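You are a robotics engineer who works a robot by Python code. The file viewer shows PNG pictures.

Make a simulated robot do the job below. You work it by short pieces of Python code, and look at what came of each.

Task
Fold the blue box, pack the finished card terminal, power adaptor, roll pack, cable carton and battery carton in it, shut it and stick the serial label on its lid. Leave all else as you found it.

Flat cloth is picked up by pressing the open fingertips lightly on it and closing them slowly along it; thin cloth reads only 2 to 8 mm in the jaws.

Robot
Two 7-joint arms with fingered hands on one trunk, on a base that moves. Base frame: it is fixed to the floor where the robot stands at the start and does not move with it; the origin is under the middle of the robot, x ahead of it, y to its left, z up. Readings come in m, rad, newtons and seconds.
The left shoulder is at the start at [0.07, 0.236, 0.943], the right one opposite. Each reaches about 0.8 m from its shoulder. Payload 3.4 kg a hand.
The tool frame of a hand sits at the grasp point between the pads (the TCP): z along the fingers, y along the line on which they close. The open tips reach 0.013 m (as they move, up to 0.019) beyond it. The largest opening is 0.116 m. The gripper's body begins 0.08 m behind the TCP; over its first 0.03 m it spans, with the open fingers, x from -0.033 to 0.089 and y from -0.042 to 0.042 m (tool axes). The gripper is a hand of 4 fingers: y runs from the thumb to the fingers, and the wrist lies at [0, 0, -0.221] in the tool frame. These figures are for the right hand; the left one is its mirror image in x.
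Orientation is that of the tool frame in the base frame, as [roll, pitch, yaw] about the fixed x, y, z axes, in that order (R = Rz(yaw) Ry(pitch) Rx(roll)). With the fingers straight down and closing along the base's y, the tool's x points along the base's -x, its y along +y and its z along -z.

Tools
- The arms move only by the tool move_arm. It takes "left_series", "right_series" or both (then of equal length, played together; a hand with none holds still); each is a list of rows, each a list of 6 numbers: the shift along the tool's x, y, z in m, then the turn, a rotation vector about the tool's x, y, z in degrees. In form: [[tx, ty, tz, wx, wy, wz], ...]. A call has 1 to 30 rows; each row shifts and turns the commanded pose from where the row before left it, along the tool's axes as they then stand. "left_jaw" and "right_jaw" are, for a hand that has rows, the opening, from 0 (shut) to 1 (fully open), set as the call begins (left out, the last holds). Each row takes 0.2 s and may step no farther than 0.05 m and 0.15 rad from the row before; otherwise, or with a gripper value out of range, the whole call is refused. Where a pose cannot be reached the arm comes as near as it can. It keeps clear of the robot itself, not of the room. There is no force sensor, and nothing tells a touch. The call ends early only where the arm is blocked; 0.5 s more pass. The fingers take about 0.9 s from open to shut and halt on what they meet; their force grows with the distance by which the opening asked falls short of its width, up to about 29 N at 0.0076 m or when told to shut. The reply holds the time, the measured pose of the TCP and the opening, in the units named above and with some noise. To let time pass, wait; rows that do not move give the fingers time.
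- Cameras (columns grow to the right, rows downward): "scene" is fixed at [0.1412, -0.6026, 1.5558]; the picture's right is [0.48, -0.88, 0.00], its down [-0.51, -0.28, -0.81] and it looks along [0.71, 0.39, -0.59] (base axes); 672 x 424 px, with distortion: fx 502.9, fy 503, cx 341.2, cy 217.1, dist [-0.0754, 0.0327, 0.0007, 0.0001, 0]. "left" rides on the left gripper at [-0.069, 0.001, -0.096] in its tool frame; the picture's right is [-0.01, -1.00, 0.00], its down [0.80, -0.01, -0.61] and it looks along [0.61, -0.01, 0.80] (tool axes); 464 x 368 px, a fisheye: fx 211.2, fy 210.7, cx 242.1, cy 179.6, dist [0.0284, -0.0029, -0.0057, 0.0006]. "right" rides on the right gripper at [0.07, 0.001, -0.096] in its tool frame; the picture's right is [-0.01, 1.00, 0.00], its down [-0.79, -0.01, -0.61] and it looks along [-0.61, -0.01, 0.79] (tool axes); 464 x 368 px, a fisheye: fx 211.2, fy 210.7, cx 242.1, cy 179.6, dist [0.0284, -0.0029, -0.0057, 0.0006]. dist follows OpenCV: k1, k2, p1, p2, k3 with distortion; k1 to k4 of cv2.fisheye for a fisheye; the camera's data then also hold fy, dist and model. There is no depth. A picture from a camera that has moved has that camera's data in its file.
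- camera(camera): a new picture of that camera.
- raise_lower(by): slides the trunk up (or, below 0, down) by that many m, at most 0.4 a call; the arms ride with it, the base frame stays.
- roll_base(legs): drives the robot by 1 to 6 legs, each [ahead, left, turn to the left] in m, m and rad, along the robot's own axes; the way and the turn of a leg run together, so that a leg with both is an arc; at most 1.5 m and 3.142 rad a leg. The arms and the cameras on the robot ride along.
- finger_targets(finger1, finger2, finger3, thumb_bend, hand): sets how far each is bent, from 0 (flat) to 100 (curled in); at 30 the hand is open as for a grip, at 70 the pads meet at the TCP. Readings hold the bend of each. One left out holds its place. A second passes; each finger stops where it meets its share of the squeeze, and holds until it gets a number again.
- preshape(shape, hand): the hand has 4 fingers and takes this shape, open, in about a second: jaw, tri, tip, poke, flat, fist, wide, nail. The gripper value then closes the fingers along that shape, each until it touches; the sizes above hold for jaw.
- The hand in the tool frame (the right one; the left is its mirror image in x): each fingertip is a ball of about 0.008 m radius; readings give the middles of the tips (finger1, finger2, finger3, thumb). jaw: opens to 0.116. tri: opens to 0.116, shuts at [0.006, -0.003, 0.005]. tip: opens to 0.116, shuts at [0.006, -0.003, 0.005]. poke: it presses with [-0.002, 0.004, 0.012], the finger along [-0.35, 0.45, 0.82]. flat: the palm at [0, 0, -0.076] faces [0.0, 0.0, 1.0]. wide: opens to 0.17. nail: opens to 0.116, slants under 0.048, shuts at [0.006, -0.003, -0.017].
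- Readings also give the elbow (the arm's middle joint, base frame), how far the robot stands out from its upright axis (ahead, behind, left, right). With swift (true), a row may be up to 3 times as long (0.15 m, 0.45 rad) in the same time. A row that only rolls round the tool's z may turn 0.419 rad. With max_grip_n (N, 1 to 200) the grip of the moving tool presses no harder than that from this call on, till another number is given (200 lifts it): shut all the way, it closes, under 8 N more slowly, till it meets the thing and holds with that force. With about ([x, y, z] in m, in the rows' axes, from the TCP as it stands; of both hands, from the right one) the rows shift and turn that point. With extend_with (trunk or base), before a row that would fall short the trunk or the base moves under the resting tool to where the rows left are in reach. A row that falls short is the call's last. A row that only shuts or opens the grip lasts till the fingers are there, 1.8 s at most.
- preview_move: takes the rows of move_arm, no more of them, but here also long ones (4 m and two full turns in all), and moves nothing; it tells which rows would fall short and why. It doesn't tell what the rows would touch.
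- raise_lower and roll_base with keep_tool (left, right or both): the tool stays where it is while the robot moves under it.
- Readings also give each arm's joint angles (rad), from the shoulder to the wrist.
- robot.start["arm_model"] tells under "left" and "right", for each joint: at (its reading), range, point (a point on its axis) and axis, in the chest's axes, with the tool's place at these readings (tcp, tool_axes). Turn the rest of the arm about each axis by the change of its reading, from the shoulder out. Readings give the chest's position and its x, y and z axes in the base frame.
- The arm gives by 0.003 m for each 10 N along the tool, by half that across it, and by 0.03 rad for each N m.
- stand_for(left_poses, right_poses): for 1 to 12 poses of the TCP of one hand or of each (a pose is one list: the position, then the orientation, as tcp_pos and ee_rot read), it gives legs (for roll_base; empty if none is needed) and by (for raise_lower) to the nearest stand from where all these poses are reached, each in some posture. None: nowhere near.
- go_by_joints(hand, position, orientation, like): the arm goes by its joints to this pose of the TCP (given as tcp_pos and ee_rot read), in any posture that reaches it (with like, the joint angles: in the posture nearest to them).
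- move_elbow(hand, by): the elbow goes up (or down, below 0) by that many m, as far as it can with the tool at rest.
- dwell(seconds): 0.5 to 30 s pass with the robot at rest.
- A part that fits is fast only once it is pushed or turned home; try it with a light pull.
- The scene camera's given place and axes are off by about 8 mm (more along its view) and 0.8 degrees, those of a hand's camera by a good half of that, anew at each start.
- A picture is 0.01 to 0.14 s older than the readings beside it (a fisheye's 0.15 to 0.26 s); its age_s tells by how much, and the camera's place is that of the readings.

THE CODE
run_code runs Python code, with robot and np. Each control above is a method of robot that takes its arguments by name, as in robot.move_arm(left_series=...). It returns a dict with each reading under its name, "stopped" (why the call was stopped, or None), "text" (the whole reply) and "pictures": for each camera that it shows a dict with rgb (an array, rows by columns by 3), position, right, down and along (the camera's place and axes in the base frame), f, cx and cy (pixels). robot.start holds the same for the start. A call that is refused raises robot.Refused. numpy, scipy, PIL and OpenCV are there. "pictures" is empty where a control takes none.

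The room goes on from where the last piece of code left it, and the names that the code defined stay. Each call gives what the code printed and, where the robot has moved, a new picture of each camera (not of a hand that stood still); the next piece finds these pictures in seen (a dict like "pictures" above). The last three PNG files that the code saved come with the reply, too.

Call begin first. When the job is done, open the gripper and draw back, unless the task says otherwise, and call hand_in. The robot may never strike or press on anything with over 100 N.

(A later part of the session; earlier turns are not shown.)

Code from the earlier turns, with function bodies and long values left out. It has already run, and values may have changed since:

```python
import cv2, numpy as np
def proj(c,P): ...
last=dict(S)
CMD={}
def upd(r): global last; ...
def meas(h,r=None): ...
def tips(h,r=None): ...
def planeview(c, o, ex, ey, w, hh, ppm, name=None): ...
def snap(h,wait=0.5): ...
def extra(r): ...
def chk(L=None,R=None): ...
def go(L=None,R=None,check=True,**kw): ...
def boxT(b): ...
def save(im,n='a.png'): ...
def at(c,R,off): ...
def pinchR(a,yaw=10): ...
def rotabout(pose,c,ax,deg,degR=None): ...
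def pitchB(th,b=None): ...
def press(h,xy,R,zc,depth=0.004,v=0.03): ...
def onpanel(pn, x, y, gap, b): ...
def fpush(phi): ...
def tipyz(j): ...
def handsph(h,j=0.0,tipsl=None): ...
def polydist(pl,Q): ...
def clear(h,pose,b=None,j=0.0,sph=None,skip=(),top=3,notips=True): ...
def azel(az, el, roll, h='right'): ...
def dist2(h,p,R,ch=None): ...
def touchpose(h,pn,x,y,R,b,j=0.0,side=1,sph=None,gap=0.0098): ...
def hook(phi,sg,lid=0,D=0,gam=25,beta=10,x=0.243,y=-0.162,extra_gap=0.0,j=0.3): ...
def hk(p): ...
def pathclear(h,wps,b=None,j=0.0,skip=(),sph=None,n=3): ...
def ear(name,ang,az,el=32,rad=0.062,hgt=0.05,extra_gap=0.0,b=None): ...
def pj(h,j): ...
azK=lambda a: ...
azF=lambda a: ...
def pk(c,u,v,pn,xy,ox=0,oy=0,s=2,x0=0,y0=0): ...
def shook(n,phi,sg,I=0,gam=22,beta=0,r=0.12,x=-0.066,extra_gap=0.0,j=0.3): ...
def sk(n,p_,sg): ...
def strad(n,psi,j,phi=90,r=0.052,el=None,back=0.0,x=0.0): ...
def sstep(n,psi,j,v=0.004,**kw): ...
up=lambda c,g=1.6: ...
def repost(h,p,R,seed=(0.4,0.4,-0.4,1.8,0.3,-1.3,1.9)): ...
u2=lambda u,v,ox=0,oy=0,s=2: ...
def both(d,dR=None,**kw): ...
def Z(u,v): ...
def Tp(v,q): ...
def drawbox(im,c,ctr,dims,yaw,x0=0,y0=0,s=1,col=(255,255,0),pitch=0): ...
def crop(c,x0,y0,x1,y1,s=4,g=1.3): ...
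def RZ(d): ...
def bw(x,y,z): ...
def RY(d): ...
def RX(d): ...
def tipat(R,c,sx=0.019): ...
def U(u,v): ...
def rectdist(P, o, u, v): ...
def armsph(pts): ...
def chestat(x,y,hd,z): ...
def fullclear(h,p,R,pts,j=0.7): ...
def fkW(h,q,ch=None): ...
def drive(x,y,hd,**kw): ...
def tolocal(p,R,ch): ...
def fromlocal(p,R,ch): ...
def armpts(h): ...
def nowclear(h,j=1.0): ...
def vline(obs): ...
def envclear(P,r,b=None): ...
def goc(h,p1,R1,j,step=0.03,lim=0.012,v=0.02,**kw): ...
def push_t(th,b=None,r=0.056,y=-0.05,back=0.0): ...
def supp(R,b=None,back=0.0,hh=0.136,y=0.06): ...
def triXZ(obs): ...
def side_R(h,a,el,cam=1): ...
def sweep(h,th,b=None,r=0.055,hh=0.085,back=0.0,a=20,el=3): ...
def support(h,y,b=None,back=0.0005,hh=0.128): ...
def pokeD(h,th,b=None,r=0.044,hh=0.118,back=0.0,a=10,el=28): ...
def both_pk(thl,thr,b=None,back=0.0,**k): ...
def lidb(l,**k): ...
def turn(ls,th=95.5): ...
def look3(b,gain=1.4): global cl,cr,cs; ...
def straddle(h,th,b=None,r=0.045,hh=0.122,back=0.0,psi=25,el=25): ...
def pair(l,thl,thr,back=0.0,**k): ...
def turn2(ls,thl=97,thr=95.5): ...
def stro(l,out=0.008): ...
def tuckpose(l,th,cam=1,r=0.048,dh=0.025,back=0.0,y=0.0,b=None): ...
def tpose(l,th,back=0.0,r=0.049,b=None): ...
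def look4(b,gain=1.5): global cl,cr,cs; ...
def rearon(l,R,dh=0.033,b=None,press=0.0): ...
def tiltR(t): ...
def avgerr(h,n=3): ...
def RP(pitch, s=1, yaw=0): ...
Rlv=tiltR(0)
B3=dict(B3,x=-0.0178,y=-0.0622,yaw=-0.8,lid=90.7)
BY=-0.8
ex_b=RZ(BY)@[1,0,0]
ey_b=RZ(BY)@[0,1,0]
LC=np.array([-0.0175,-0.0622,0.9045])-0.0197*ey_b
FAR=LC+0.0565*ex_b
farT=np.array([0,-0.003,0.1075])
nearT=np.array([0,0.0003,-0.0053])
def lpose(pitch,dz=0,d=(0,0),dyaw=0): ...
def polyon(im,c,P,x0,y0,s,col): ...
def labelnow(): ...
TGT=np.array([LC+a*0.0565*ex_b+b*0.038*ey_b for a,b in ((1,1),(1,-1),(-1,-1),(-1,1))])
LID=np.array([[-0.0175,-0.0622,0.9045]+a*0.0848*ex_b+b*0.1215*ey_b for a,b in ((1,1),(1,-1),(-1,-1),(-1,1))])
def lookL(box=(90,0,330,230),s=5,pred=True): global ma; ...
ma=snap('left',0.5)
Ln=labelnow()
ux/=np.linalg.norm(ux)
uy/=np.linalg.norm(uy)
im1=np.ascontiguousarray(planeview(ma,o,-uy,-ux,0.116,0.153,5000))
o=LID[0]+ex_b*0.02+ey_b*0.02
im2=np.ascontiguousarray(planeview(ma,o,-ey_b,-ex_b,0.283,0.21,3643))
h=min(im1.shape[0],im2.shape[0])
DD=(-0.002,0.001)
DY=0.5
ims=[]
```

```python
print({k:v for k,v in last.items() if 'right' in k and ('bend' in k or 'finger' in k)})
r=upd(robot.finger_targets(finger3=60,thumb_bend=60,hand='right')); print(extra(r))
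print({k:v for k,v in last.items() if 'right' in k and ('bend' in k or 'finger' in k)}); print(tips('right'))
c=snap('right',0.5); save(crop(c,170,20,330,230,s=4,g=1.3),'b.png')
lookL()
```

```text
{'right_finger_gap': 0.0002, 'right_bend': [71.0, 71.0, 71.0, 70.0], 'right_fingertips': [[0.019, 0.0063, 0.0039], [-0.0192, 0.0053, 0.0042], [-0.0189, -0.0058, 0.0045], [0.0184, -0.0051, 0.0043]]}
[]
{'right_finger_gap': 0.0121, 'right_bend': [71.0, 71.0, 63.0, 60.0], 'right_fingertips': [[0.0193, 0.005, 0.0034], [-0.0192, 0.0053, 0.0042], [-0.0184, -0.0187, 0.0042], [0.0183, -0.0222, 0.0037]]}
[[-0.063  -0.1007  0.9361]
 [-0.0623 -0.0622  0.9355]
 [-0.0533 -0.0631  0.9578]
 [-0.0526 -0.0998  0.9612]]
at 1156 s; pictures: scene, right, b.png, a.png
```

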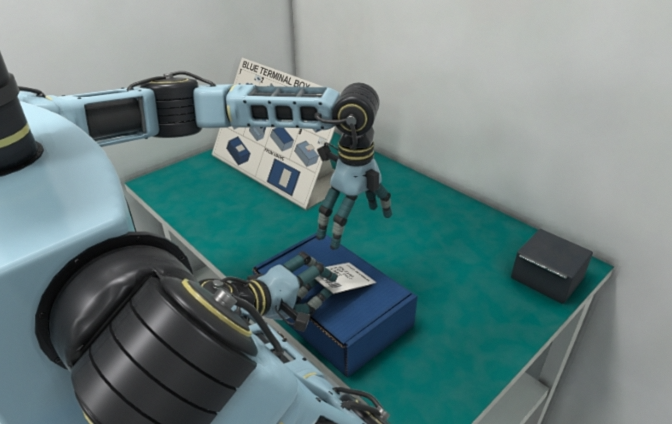

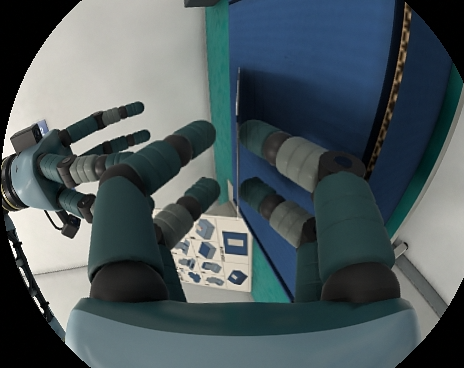

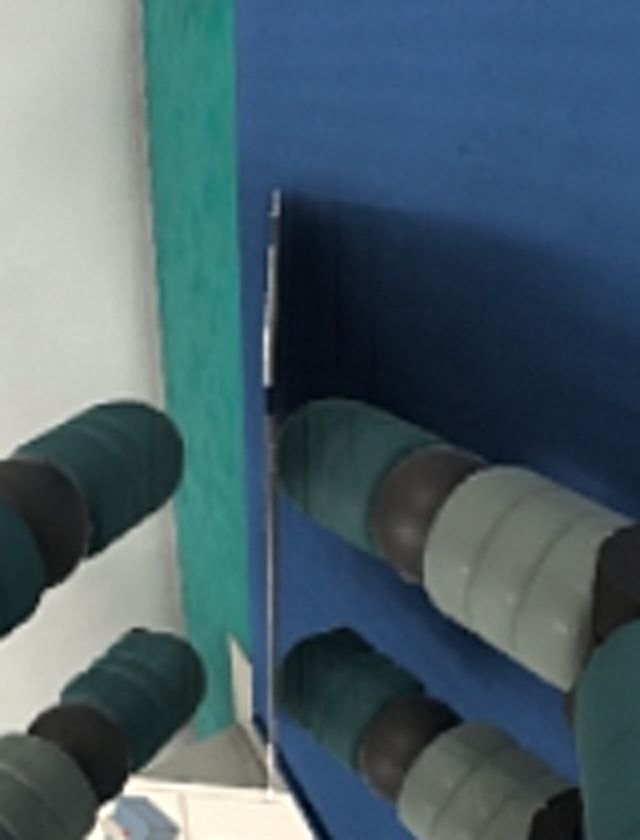

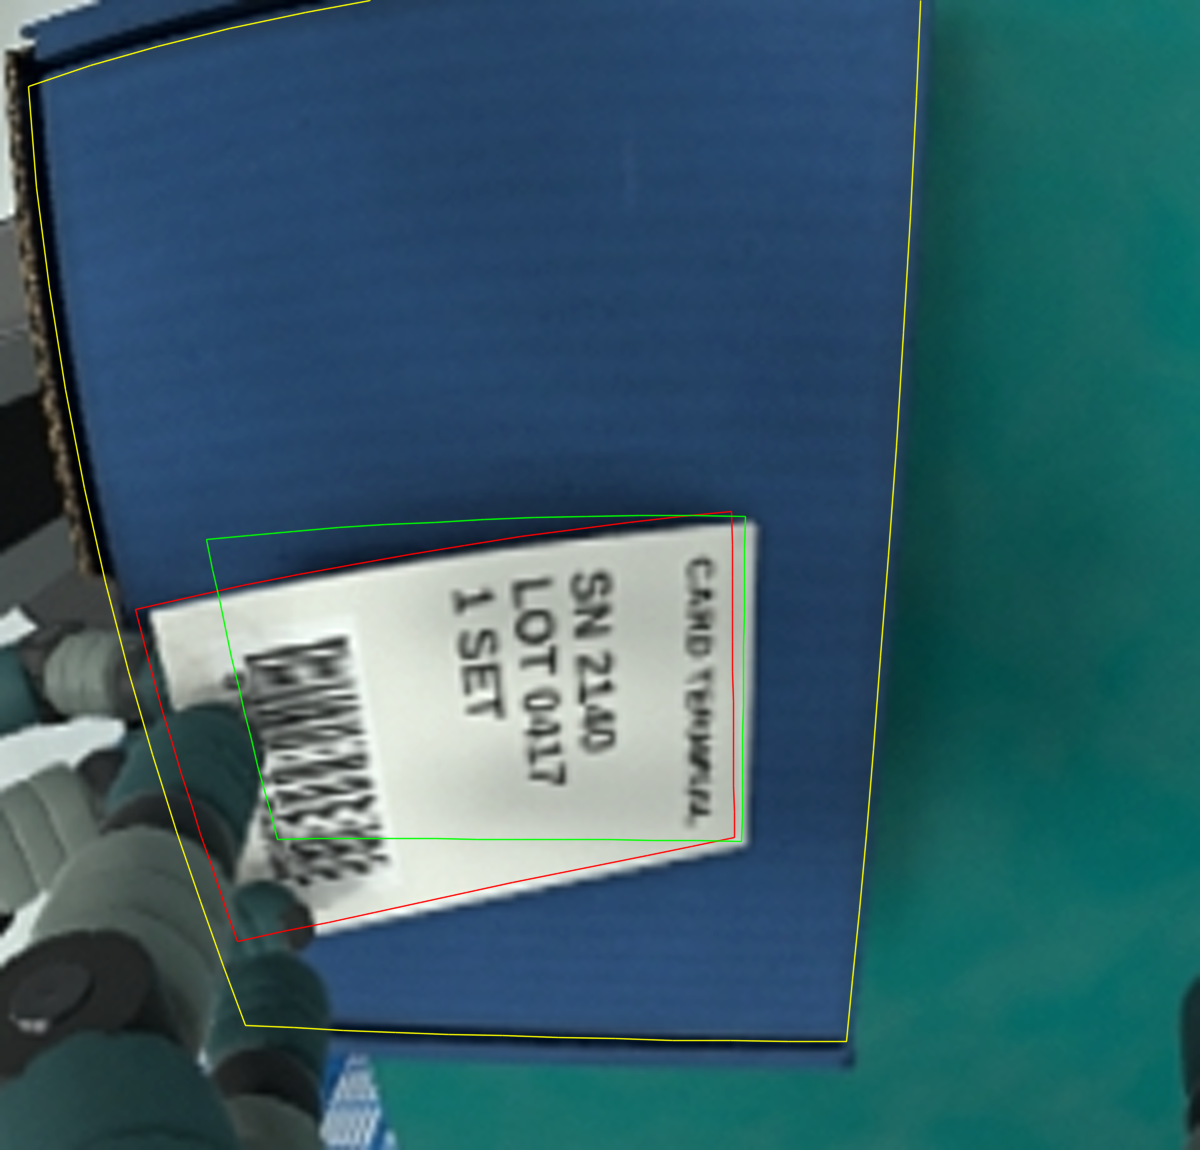

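```python
def farline():
    c=snap('left',0.5)
    im=planeview(c,LID[0]+ex_b*0.02+ey_b*0.02,-ey_b,-ex_b,0.283,0.21,4000).astype(float)
    g=im[...,0]; out=[]
    m=(g>0.5*(np.percentile(g[200:260,560:740],80)+np.median(g[100:400,200:400])))
    ys=[np.argmax(m[100:,u])+100 for u in range(540,760,10)]
    k=np.polyfit(np.arange(540,760,10),ys,1); y0=int(np.polyval(k,650))+10
    row=m[y0,400:900]; xl=np.argmax(row)+400; xr=900-np.argmax(row[::-1])
    return dict(back_mm=round((np.polyval(k,650)-80)/4,1),yaw=round(-np.degrees(k[0]),1),right_mm=round(((xl+xr)/2-80)/4-121.5,1),w=(xr-xl)/4)
print(farline())
p0,R0r=CMD['right']
go(R=[(p0-R0r[:,2]*0.004,R0r)],v=0.004)
print(farline())
c=snap('right',0); save(crop(c,170,20,330,230,s=4,g=1.3),'b.png')
lookL()
```

```text
{'back_mm': np.float64(26.7), 'yaw': np.float64(-0.8), 'right_mm': np.float64(21.2), 'w': np.float64(76.0)}
right p [-0.0669 -0.0818  0.9429] err mm [ 0.9 -0.6 -0.1] deg [ 0.1 -0.   0.2] gap 0.0124 q [ 0.53  0.24 -1.57  1.83 -0.66 -1.59 -1.58] elb [-0.29 -0.38  1.05]
{'back_mm': np.float64(26.7), 'yaw': np.float64(-0.8), 'right_mm': np.float64(21.2), 'w': np.float64(76.0)}
at 1158 s; pictures: scene, right, b.png, a.png
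```

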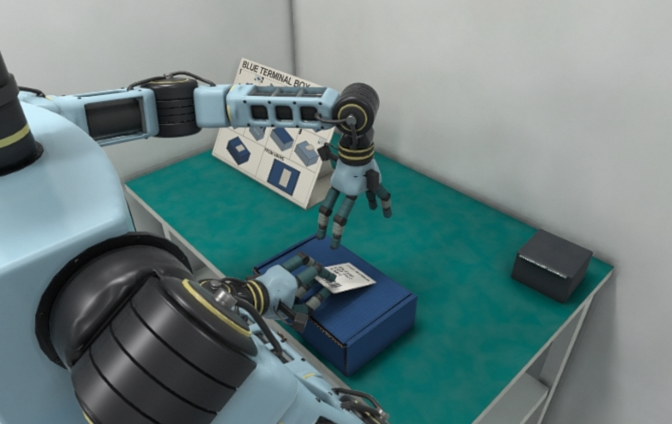

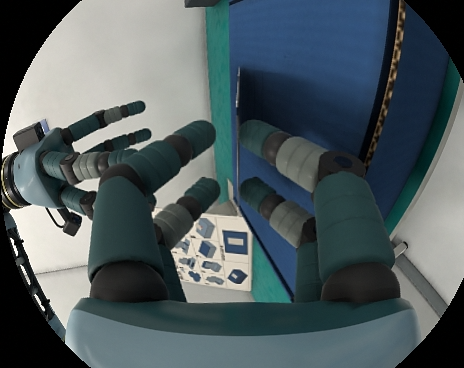

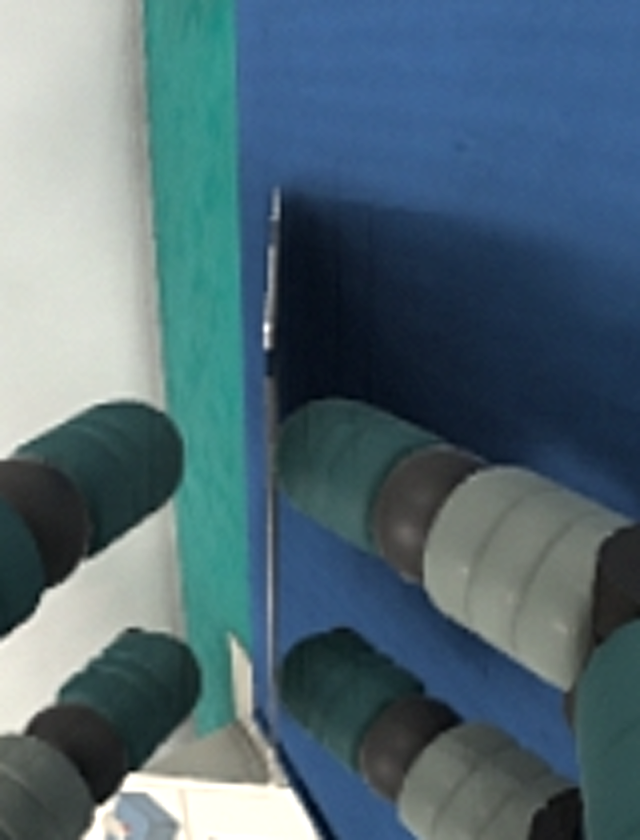

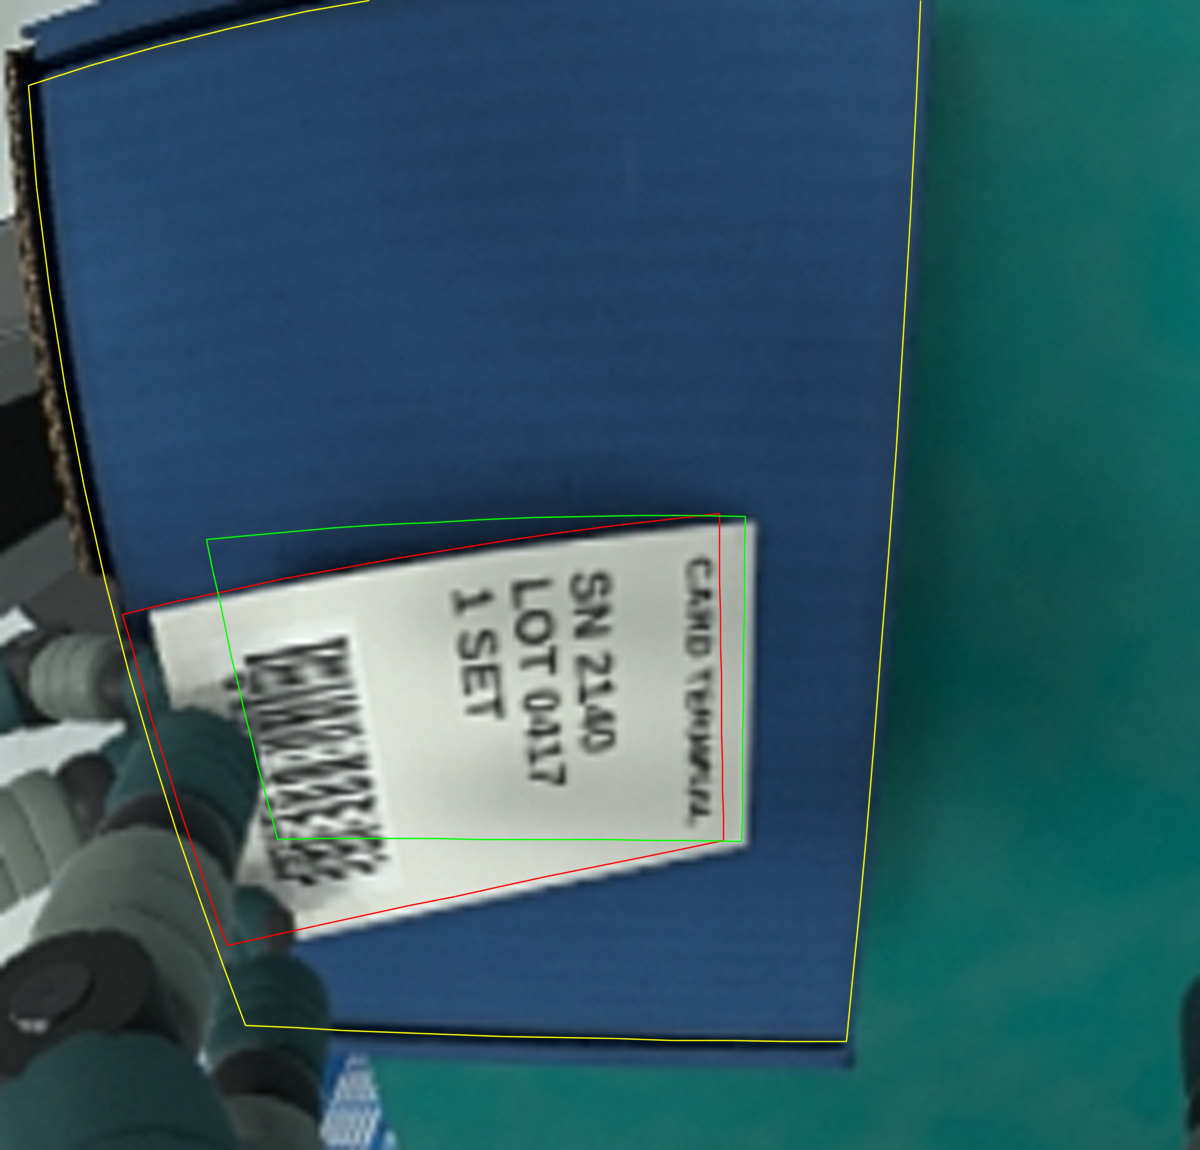

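```python
r=upd(robot.finger_targets(finger3=55,thumb_bend=55,hand='right'))
LT=np.array([0,0.0052,0.004]); p0,R0r=CMD['right']; t0=p0+R0r@LT
Fp=FAR+[-0.002,0.001,0]; v=t0-Fp; rad=np.linalg.norm(v); print(t0,rad,np.degrees(np.arcsin(v[2]/rad)))
hd=RZ(BY+DY)@[1,0,0]
def tipp(hz,pitch,rr=rad): return at(Fp-hd*np.sqrt(rr*rr-hz*hz)+[0,0,hz],RP(pitch,-1,BY+DY),LT)
wp=[tipp(0.026,29),tipp(0.019,36),tipp(0.0125,43)]
sp=handsph('right',tipsl=last['right_fingertips'])
for w_ in wp: print(w_[0].round(4),clear('right',w_,B3,sph=sp))
print(chk(None,wp))
go(R=wp,v=0.003,w=0.04)
print(farline(),tips('right')[:2])
c=snap('right',0); save(crop(c,150,0,350,230,s=4,g=1.3),'b.png')
lookL(pred=False)
```

```text
[-0.066  -0.0811  0.9367] 0.10751351262809002 17.130107037836353
[-0.0686 -0.0811  0.9375] [(7.2, 'F', 'prox'), (12.5, 'lid', 'prox'), (12.5, 'tuck', 'prox')]
[-0.0693 -0.0811  0.9306] [(6.0, 'F', 'prox'), (11.0, 'lid', 'dist'), (11.0, 'tuck', 'dist')]
[-0.0694 -0.0811  0.924 ] [(5.3, 'F', 'prox'), (6.8, 'lid', 'tip'), (8.4, 'tuck', 'dist')]
[]
right p [-0.0699 -0.0818  0.9233] err mm [-0.5 -0.6 -0.7] deg [ 0.1 -0.1  0.1] gap 0.02 q [ 0.52  0.22 -1.38  1.89 -0.25 -1.61 -1.77] elb [-0.28 -0.38  1.05]
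{'back_mm': np.float64(25.9), 'yaw': np.float64(0.5), 'right_mm': np.float64(21.1), 'w': np.float64(76.25)} [[-0.071  -0.1009  0.9173]
 [-0.0704 -0.0624  0.9166]]
at 1163 s; pictures: scene, right, b.png, a.png
```

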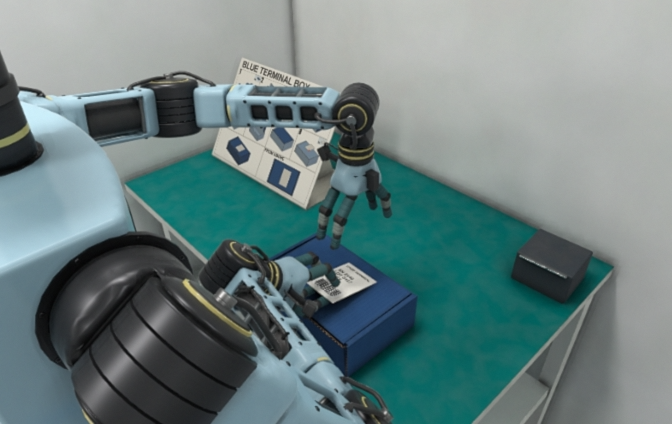

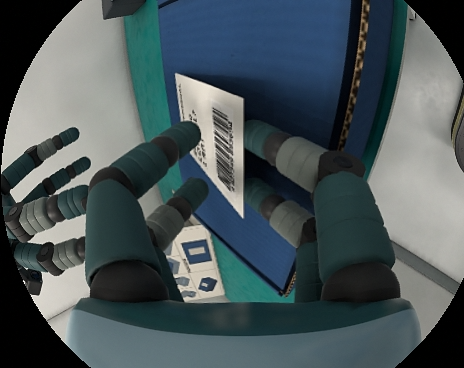

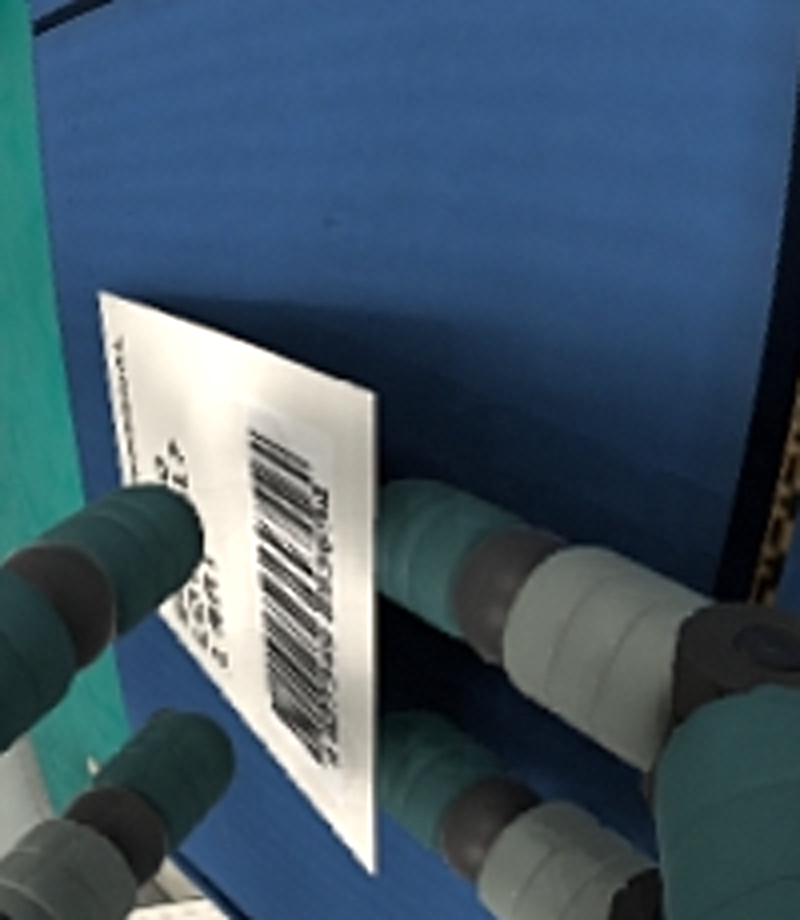

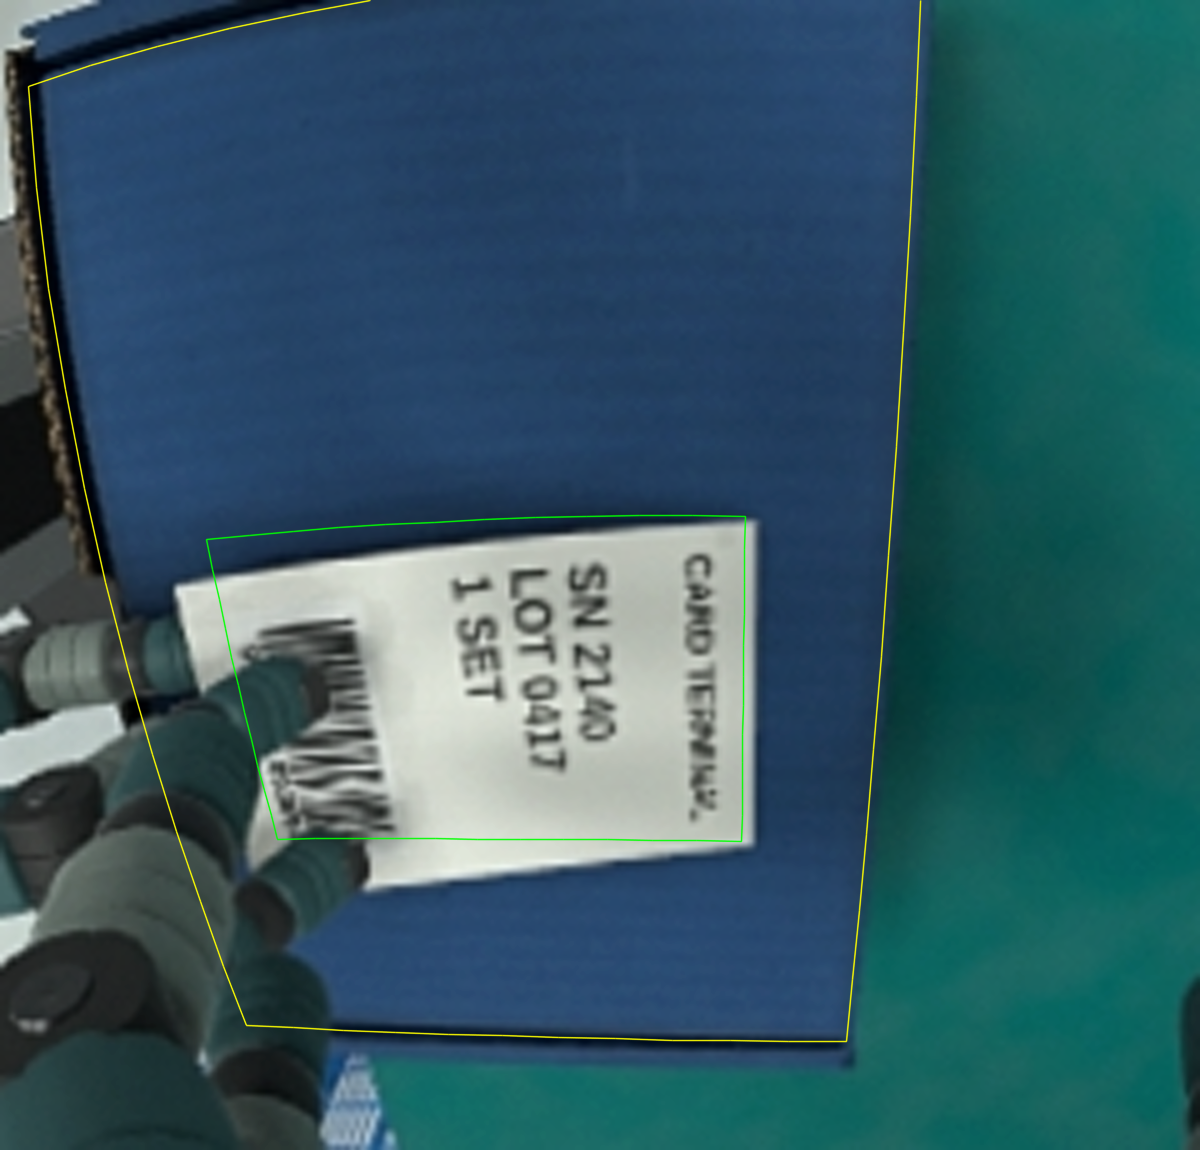

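```python
p0,R0r=CMD['right']
go(R=[(p0-hd*0.012,R0r)],v=0.002)
go(R=[(p0-hd*0.03+[0,0,0.006],R0r)],v=0.005)
print(farline())
c=snap('right',0); save(crop(c,130,0,350,230,s=4,g=1.3),'b.png')
lookL(pred=False)
```

```text
right p [-0.0817 -0.0818  0.9241] err mm [-0.3 -0.8  0.1] deg [ 0.2 -0.1  0. ] gap 0.02 q [ 0.51  0.23 -1.4   1.91 -0.27 -1.64 -1.76] elb [-0.29 -0.39  1.04]
right p [-0.1007 -0.0819  0.9291] err mm [-1.3 -0.9 -0.9] deg [ 0.2 -0.1  0.1] gap 0.02 q [ 0.49  0.23 -1.42  1.96 -0.3  -1.68 -1.75] elb [-0.29 -0.38  1.04]
{'back_mm': np.float64(22.3), 'yaw': np.float64(1.0), 'right_mm': np.float64(20.9), 'w': np.float64(76.75)}
at 1166 s; pictures: scene, right, b.png, a.png
```

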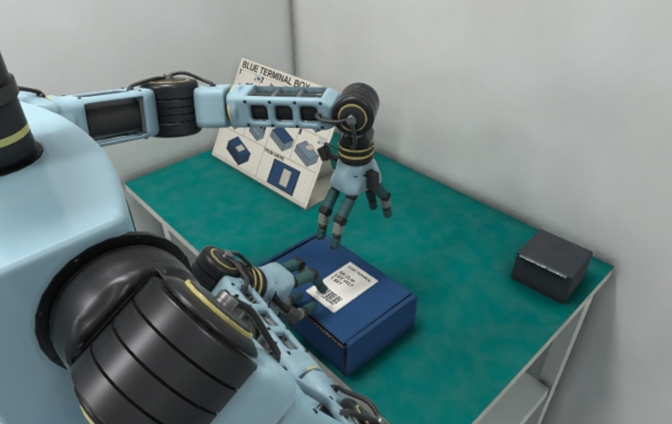

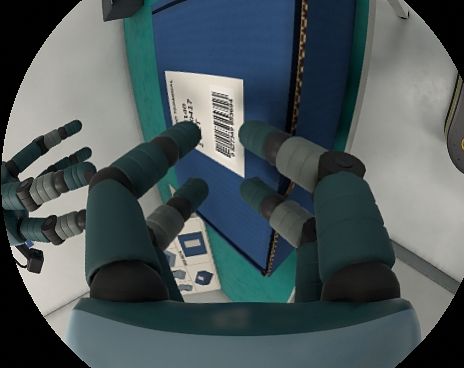

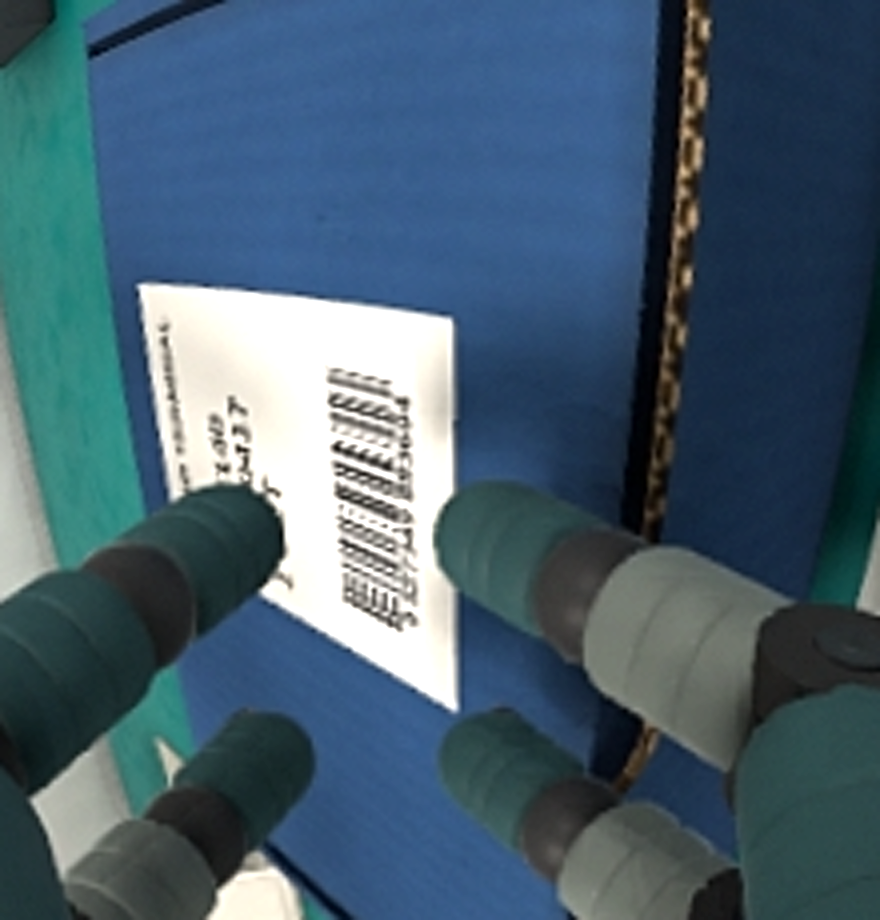

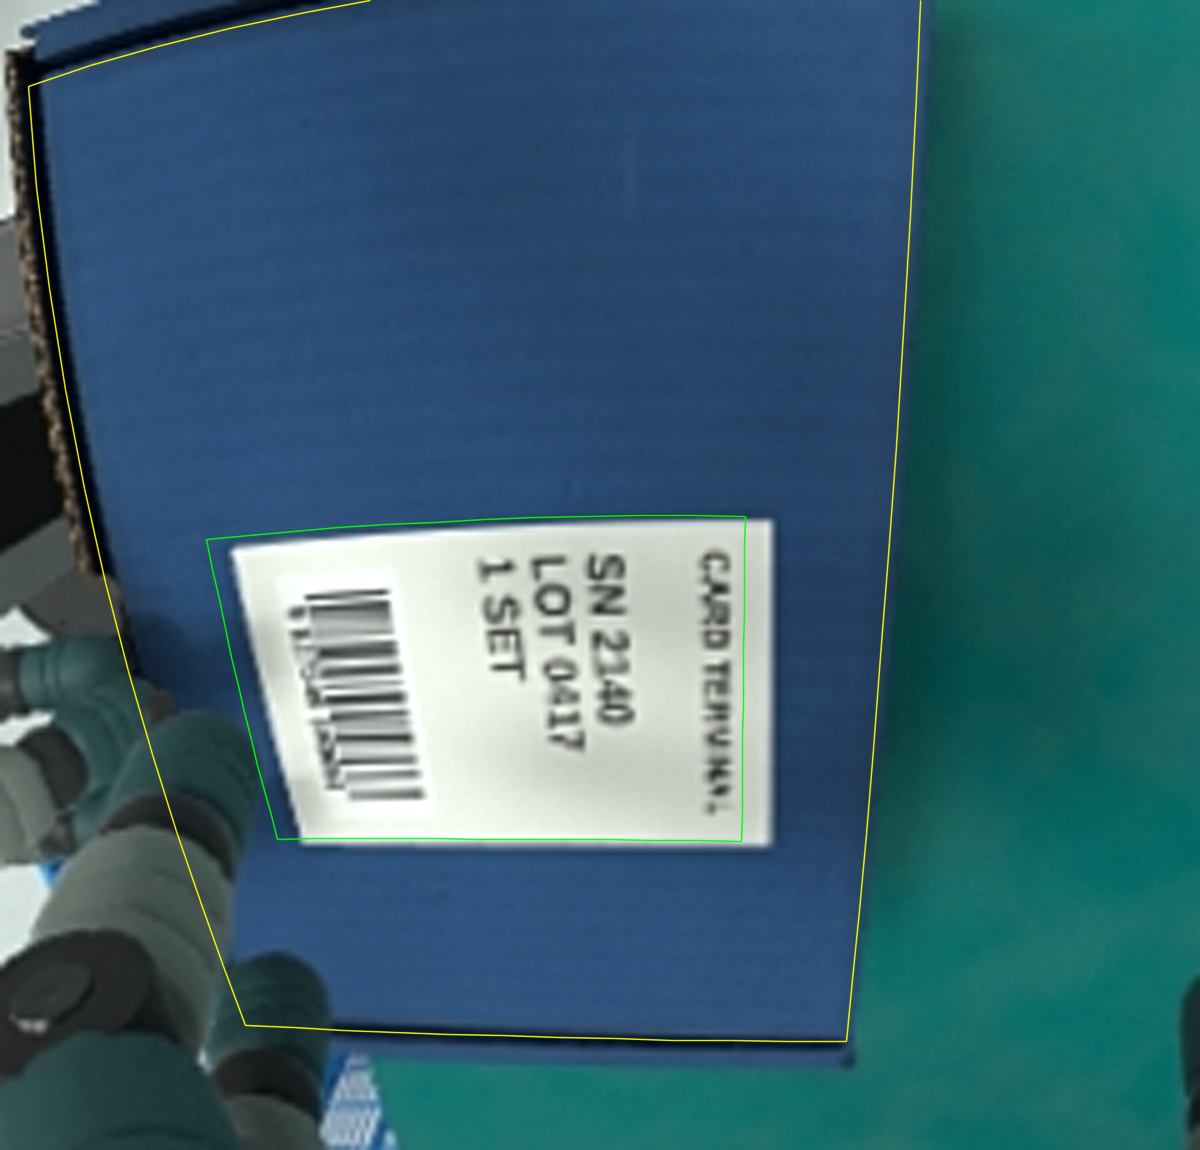

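```python
p0,R0r=CMD['right']
go(R=[(p0+[-0.01,0,0.02],R0r)],v=0.01)
goc('right',(-0.09,-0.27,0.99),RP(35,-1,25),0.3,step=0.05,v=0.025)
goc('left',(-0.017,-0.035,1.03),Rlv,1.0,step=0.05,v=0.02)
def topview(c,z=0.9045): 
    o=LID[0]+ex_b*0.02+ey_b*0.02; o[2]=z
    return np.ascontiguousarray(planeview(c,o,-ey_b,-ex_b,0.283,0.21,5000))
mc=snap('left',0.5); save(topview(mc),'a.png')
```

```text
right p [-0.1094 -0.0819  0.9493] err mm [ 0.  -0.9 -0.7] deg [ 0.2 -0.1  0. ] gap 0.02 q [ 0.5   0.22 -1.42  2.03 -0.3  -1.76 -1.77] elb [-0.29 -0.38  1.04]
[-0.0905 -0.2702  0.9885] {'sign': 0.566, 'wall': 0.592, 'lwall': 0.952, 'lid': 0.092} elbow [-0.37 -0.61  1.21] q [ 0.55  1.37 -1.32  2.51 -0.14 -0.78 -1.83]
[-0.0181 -0.0366  1.031 ] {'sign': 0.321, 'wall': 0.478, 'lwall': 0.432, 'lid': 0.115} elbow [-0.18  0.22  1.22] q [ 1.33  0.48 -1.36  1.64 -1.78  1.68  1.12]
at 1175 s; pictures: scene, right, left, a.png
```

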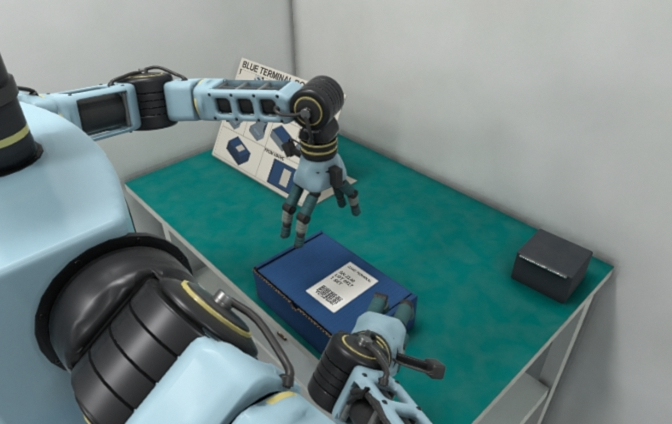

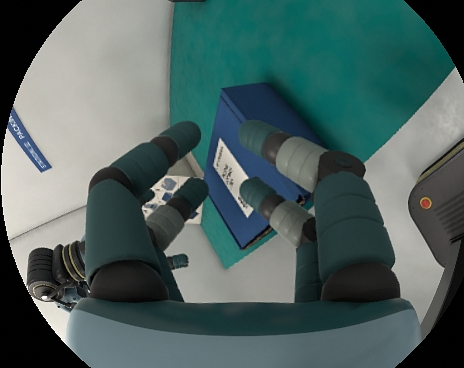

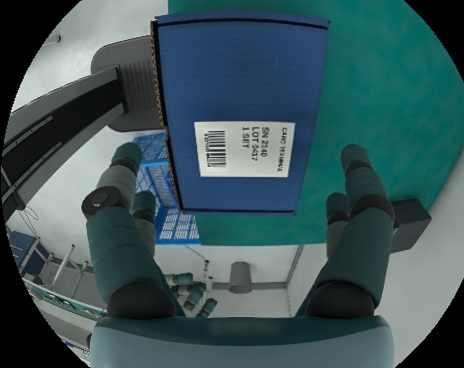

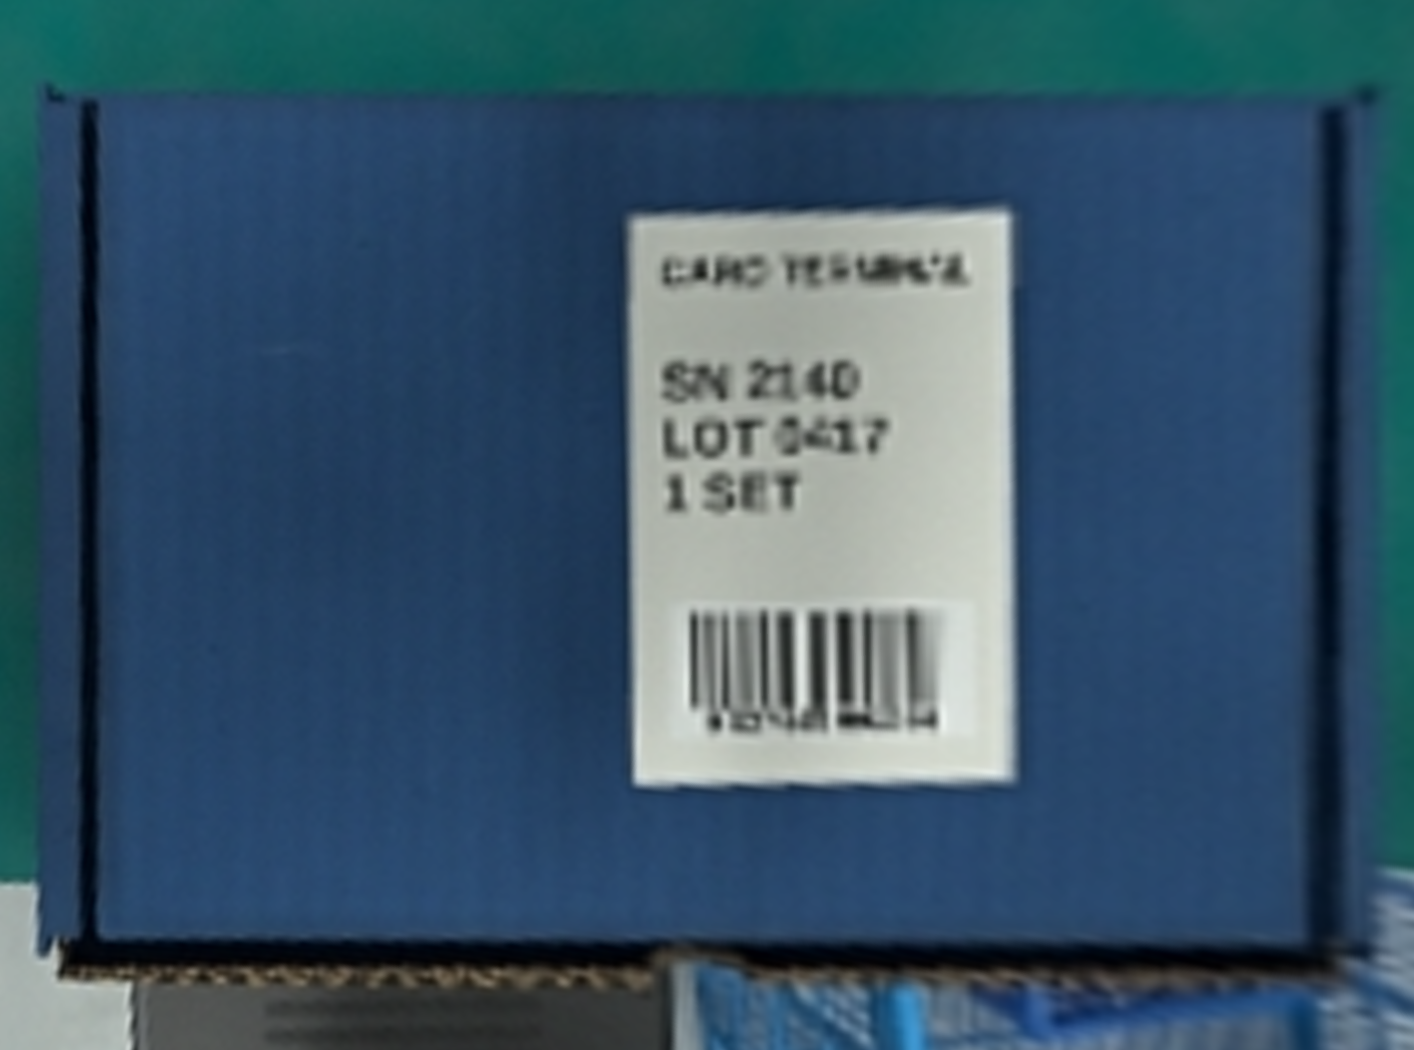

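```python
LCn=np.array([-0.0175,-0.0622,0])+0.0046*ex_b-0.0234*ey_b
FT=np.array([0,-0.066,0.0045])
def padpose(xy,z,t=18): return at([xy[0],xy[1],z],tiltR(t),FT)
P0=LCn[:2]+[0.0,0.0]
wp=[padpose(P0,0.99),padpose(P0,0.95),padpose(P0,0.917)]
for w_ in wp: print(w_[0].round(3),clear('left',w_,B3,j=1.0,skip=('lid',)))
print(chk(wp,None),pathclear('left',wp,B3,j=1.0))
print(CMD['right'][0],[ (w_[0]+w_[1]@[0,0.066,0.0045]).round(3) for w_ in wp])
```

```text
[-0.077 -0.085  0.974] [(44.5, 'F', 'tip'), (52.3, 'tuck', 'tip'), (66.7, 'lid', 'dist')]
[-0.077 -0.085  0.934] [(19.4, 'F', 'tip'), (29.5, 'tuck', 'tip'), (36.5, 'lid', 'dist')]
[-0.077 -0.085  0.901] [(18.8, 'F', 'dist'), (19.4, 'lid', 'dist'), (28.3, 'tuck', 'dist')]
[] [(5.3, 'lid', 'tip', 0.94), (18.5, 'F', 'dist', 0.89), (28.2, 'tuck', 'dist', 0.89)]
[-0.09 -0.27  0.99] [array([-0.139, -0.084,  0.949]), array([-0.139, -0.084,  0.909]), array([-0.139, -0.084,  0.876])]
at 1175 s; pictures: scene
```

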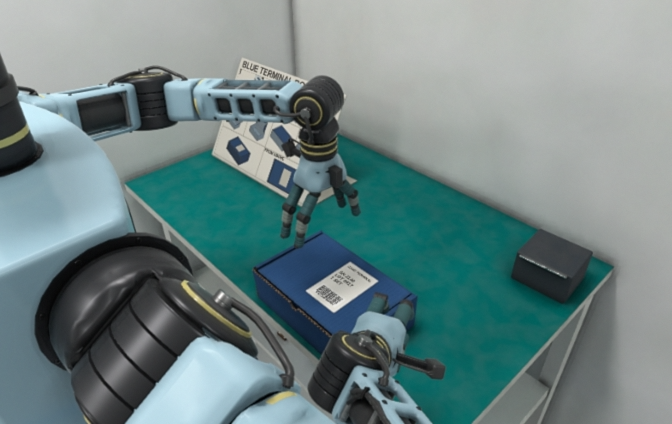

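```python
goc('right',(-0.03,-0.30,0.99),RP(35,-1,25),0.3,step=0.05,v=0.025)
go(L=wp,v=0.015)
def near(): 
    c=snap('left',0.5); return c
c0=near()
go(L=[padpose(P0,0.9105)],v=0.002); print(tips('left')[2:])
c1=near()
P1=P0+(-0.0046*ex_b+0.0037*ey_b)[:2]
go(L=[padpose(P1,0.9105)],v=0.002); print(tips('left')[2:])
c2=near()
save(np.hstack([crop(c,230,20,450,300,s=3,g=1.1) for c in (c0,c1,c2)]),'b.png')
save(np.vstack([topview(c,0.9035)[50:1000,300:1415][::2,::2] for c in (c0,c1,c2)]),'a.png')
```

```text
[-0.0317 -0.3003  0.9899] {'sign': 0.568, 'wall': 0.533, 'lwall': 0.983, 'lid': 0.116} elbow [-0.37 -0.61  1.22] q [ 0.66  1.36 -1.26  2.34  0.1  -0.61 -1.96]
left p [-0.0785 -0.0863  0.9009] err mm [-1.1 -1.3  0. ] deg [-0.1 -0.  -0.1] gap 0.1154 q [ 1.12  0.43 -1.67  1.88 -2.37  1.42  1.54] elb [-0.19  0.21  1.17]
left p [-0.0777 -0.0872  0.8943] err mm [-0.4 -2.2 -0.1] deg [-0.  -0.  -0.2] gap 0.1153 q [ 1.11  0.43 -1.68  1.88 -2.39  1.41  1.54] elb [-0.19  0.21  1.16]
[[-0.0134 -0.107   0.911 ]
 [-0.013  -0.0695  0.911 ]]
left p [-0.0834 -0.0831  0.8959] err mm [-1.5 -1.9  1.5] deg [-0.  -0.  -0.2] gap 0.1143 q [ 1.11  0.44 -1.68  1.9  -2.39  1.41  1.55] elb [-0.19  0.22  1.16]
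[[-0.0191 -0.103   0.9126]
 [-0.0187 -0.0655  0.9126]]
at 1184 s; pictures: scene, right, left, b.png, a.png
```

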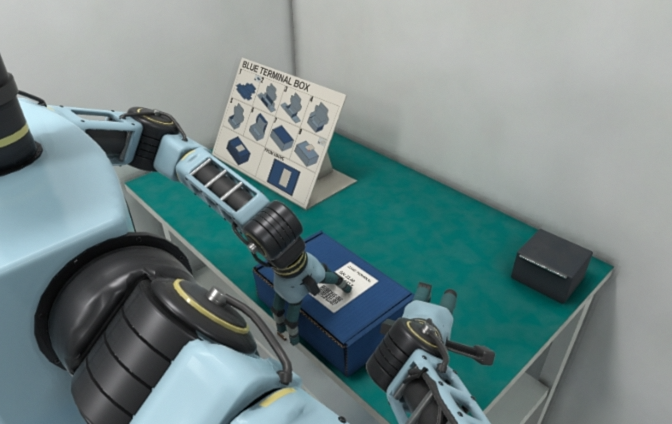

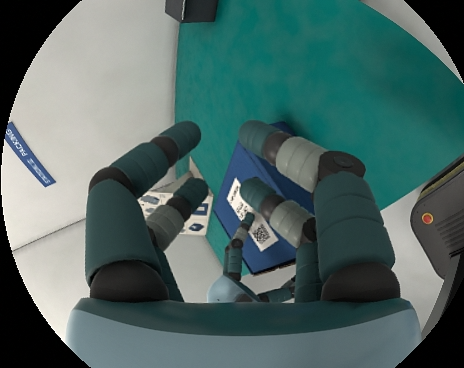

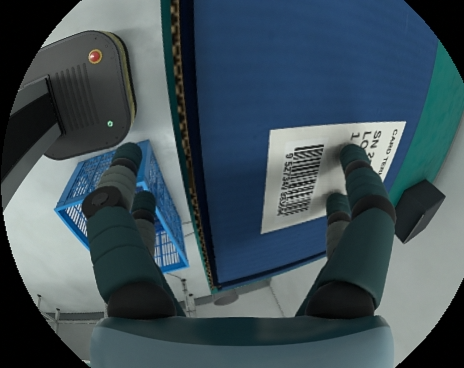

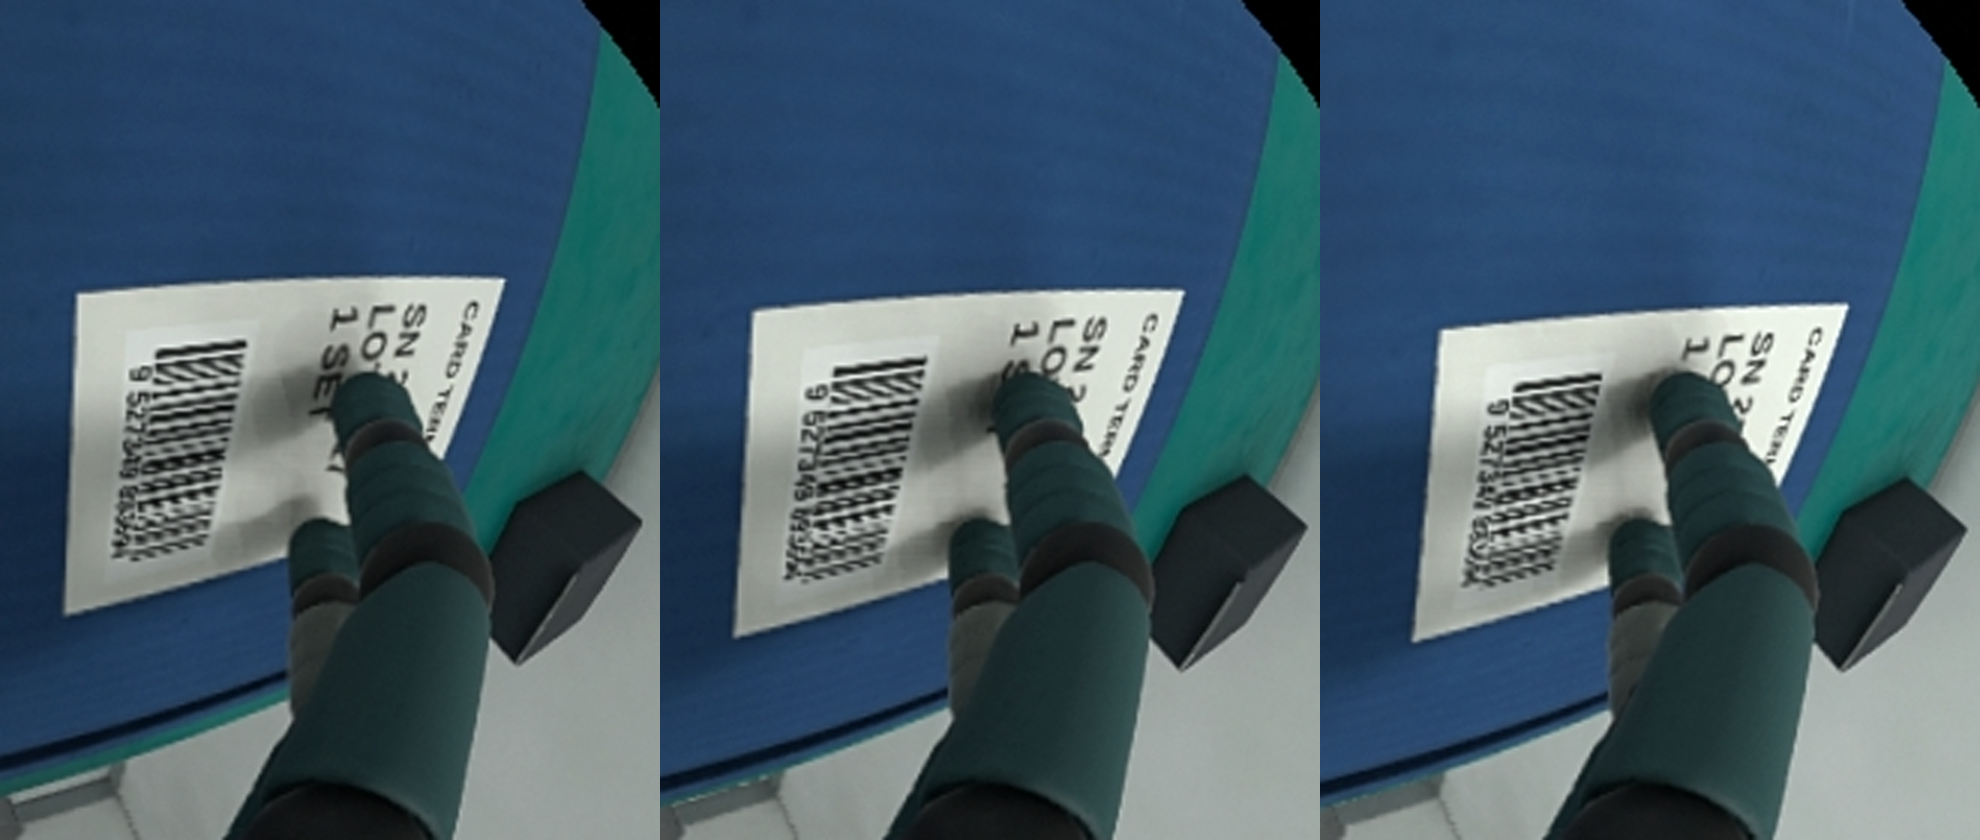

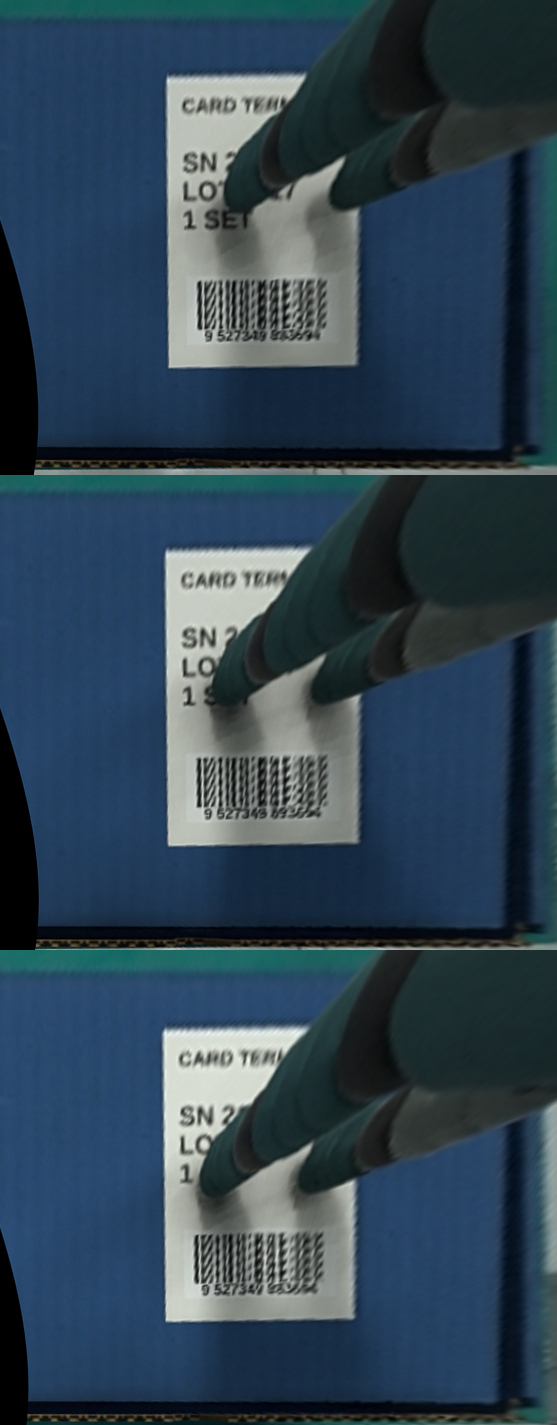

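```python
ims=[]
for z in (0.909,0.9075,0.906):
    go(L=[padpose(P1,z)],v=0.002,quiet=True); e=avgerr('left',2); print(z,e.round(2),last['left_finger_gap'],last['left_bend'])
    c=snap('left',0); ims.append(topview(c,0.9025)[50:1000,300:1415][::2,::2])
    if e[2]>3.5: break
save(np.hstack(ims),'a.png')
cs=snap('scene',0); save(crop(cs,230,200,430,385,s=5,g=1.4),'b.png')
```

```text
0.909 [ -1.59  -0.44  -0.18  -0.06  -0.19  -0.1  909.02] 0.1154 [30.0, 30.0, 30.0, 24.0]
0.9075 [  0.51  -1.14   0.87  -0.12  -0.36  -0.04 908.94] 0.1148 [30.0, 30.0, 30.0, 30.0]
0.906 [  0.5   -1.25   1.97  -0.15  -0.76  -0.01 908.32] 0.1159 [30.0, 30.0, 30.0, 28.0]
at 1189 s; pictures: scene, a.png, b.png
```

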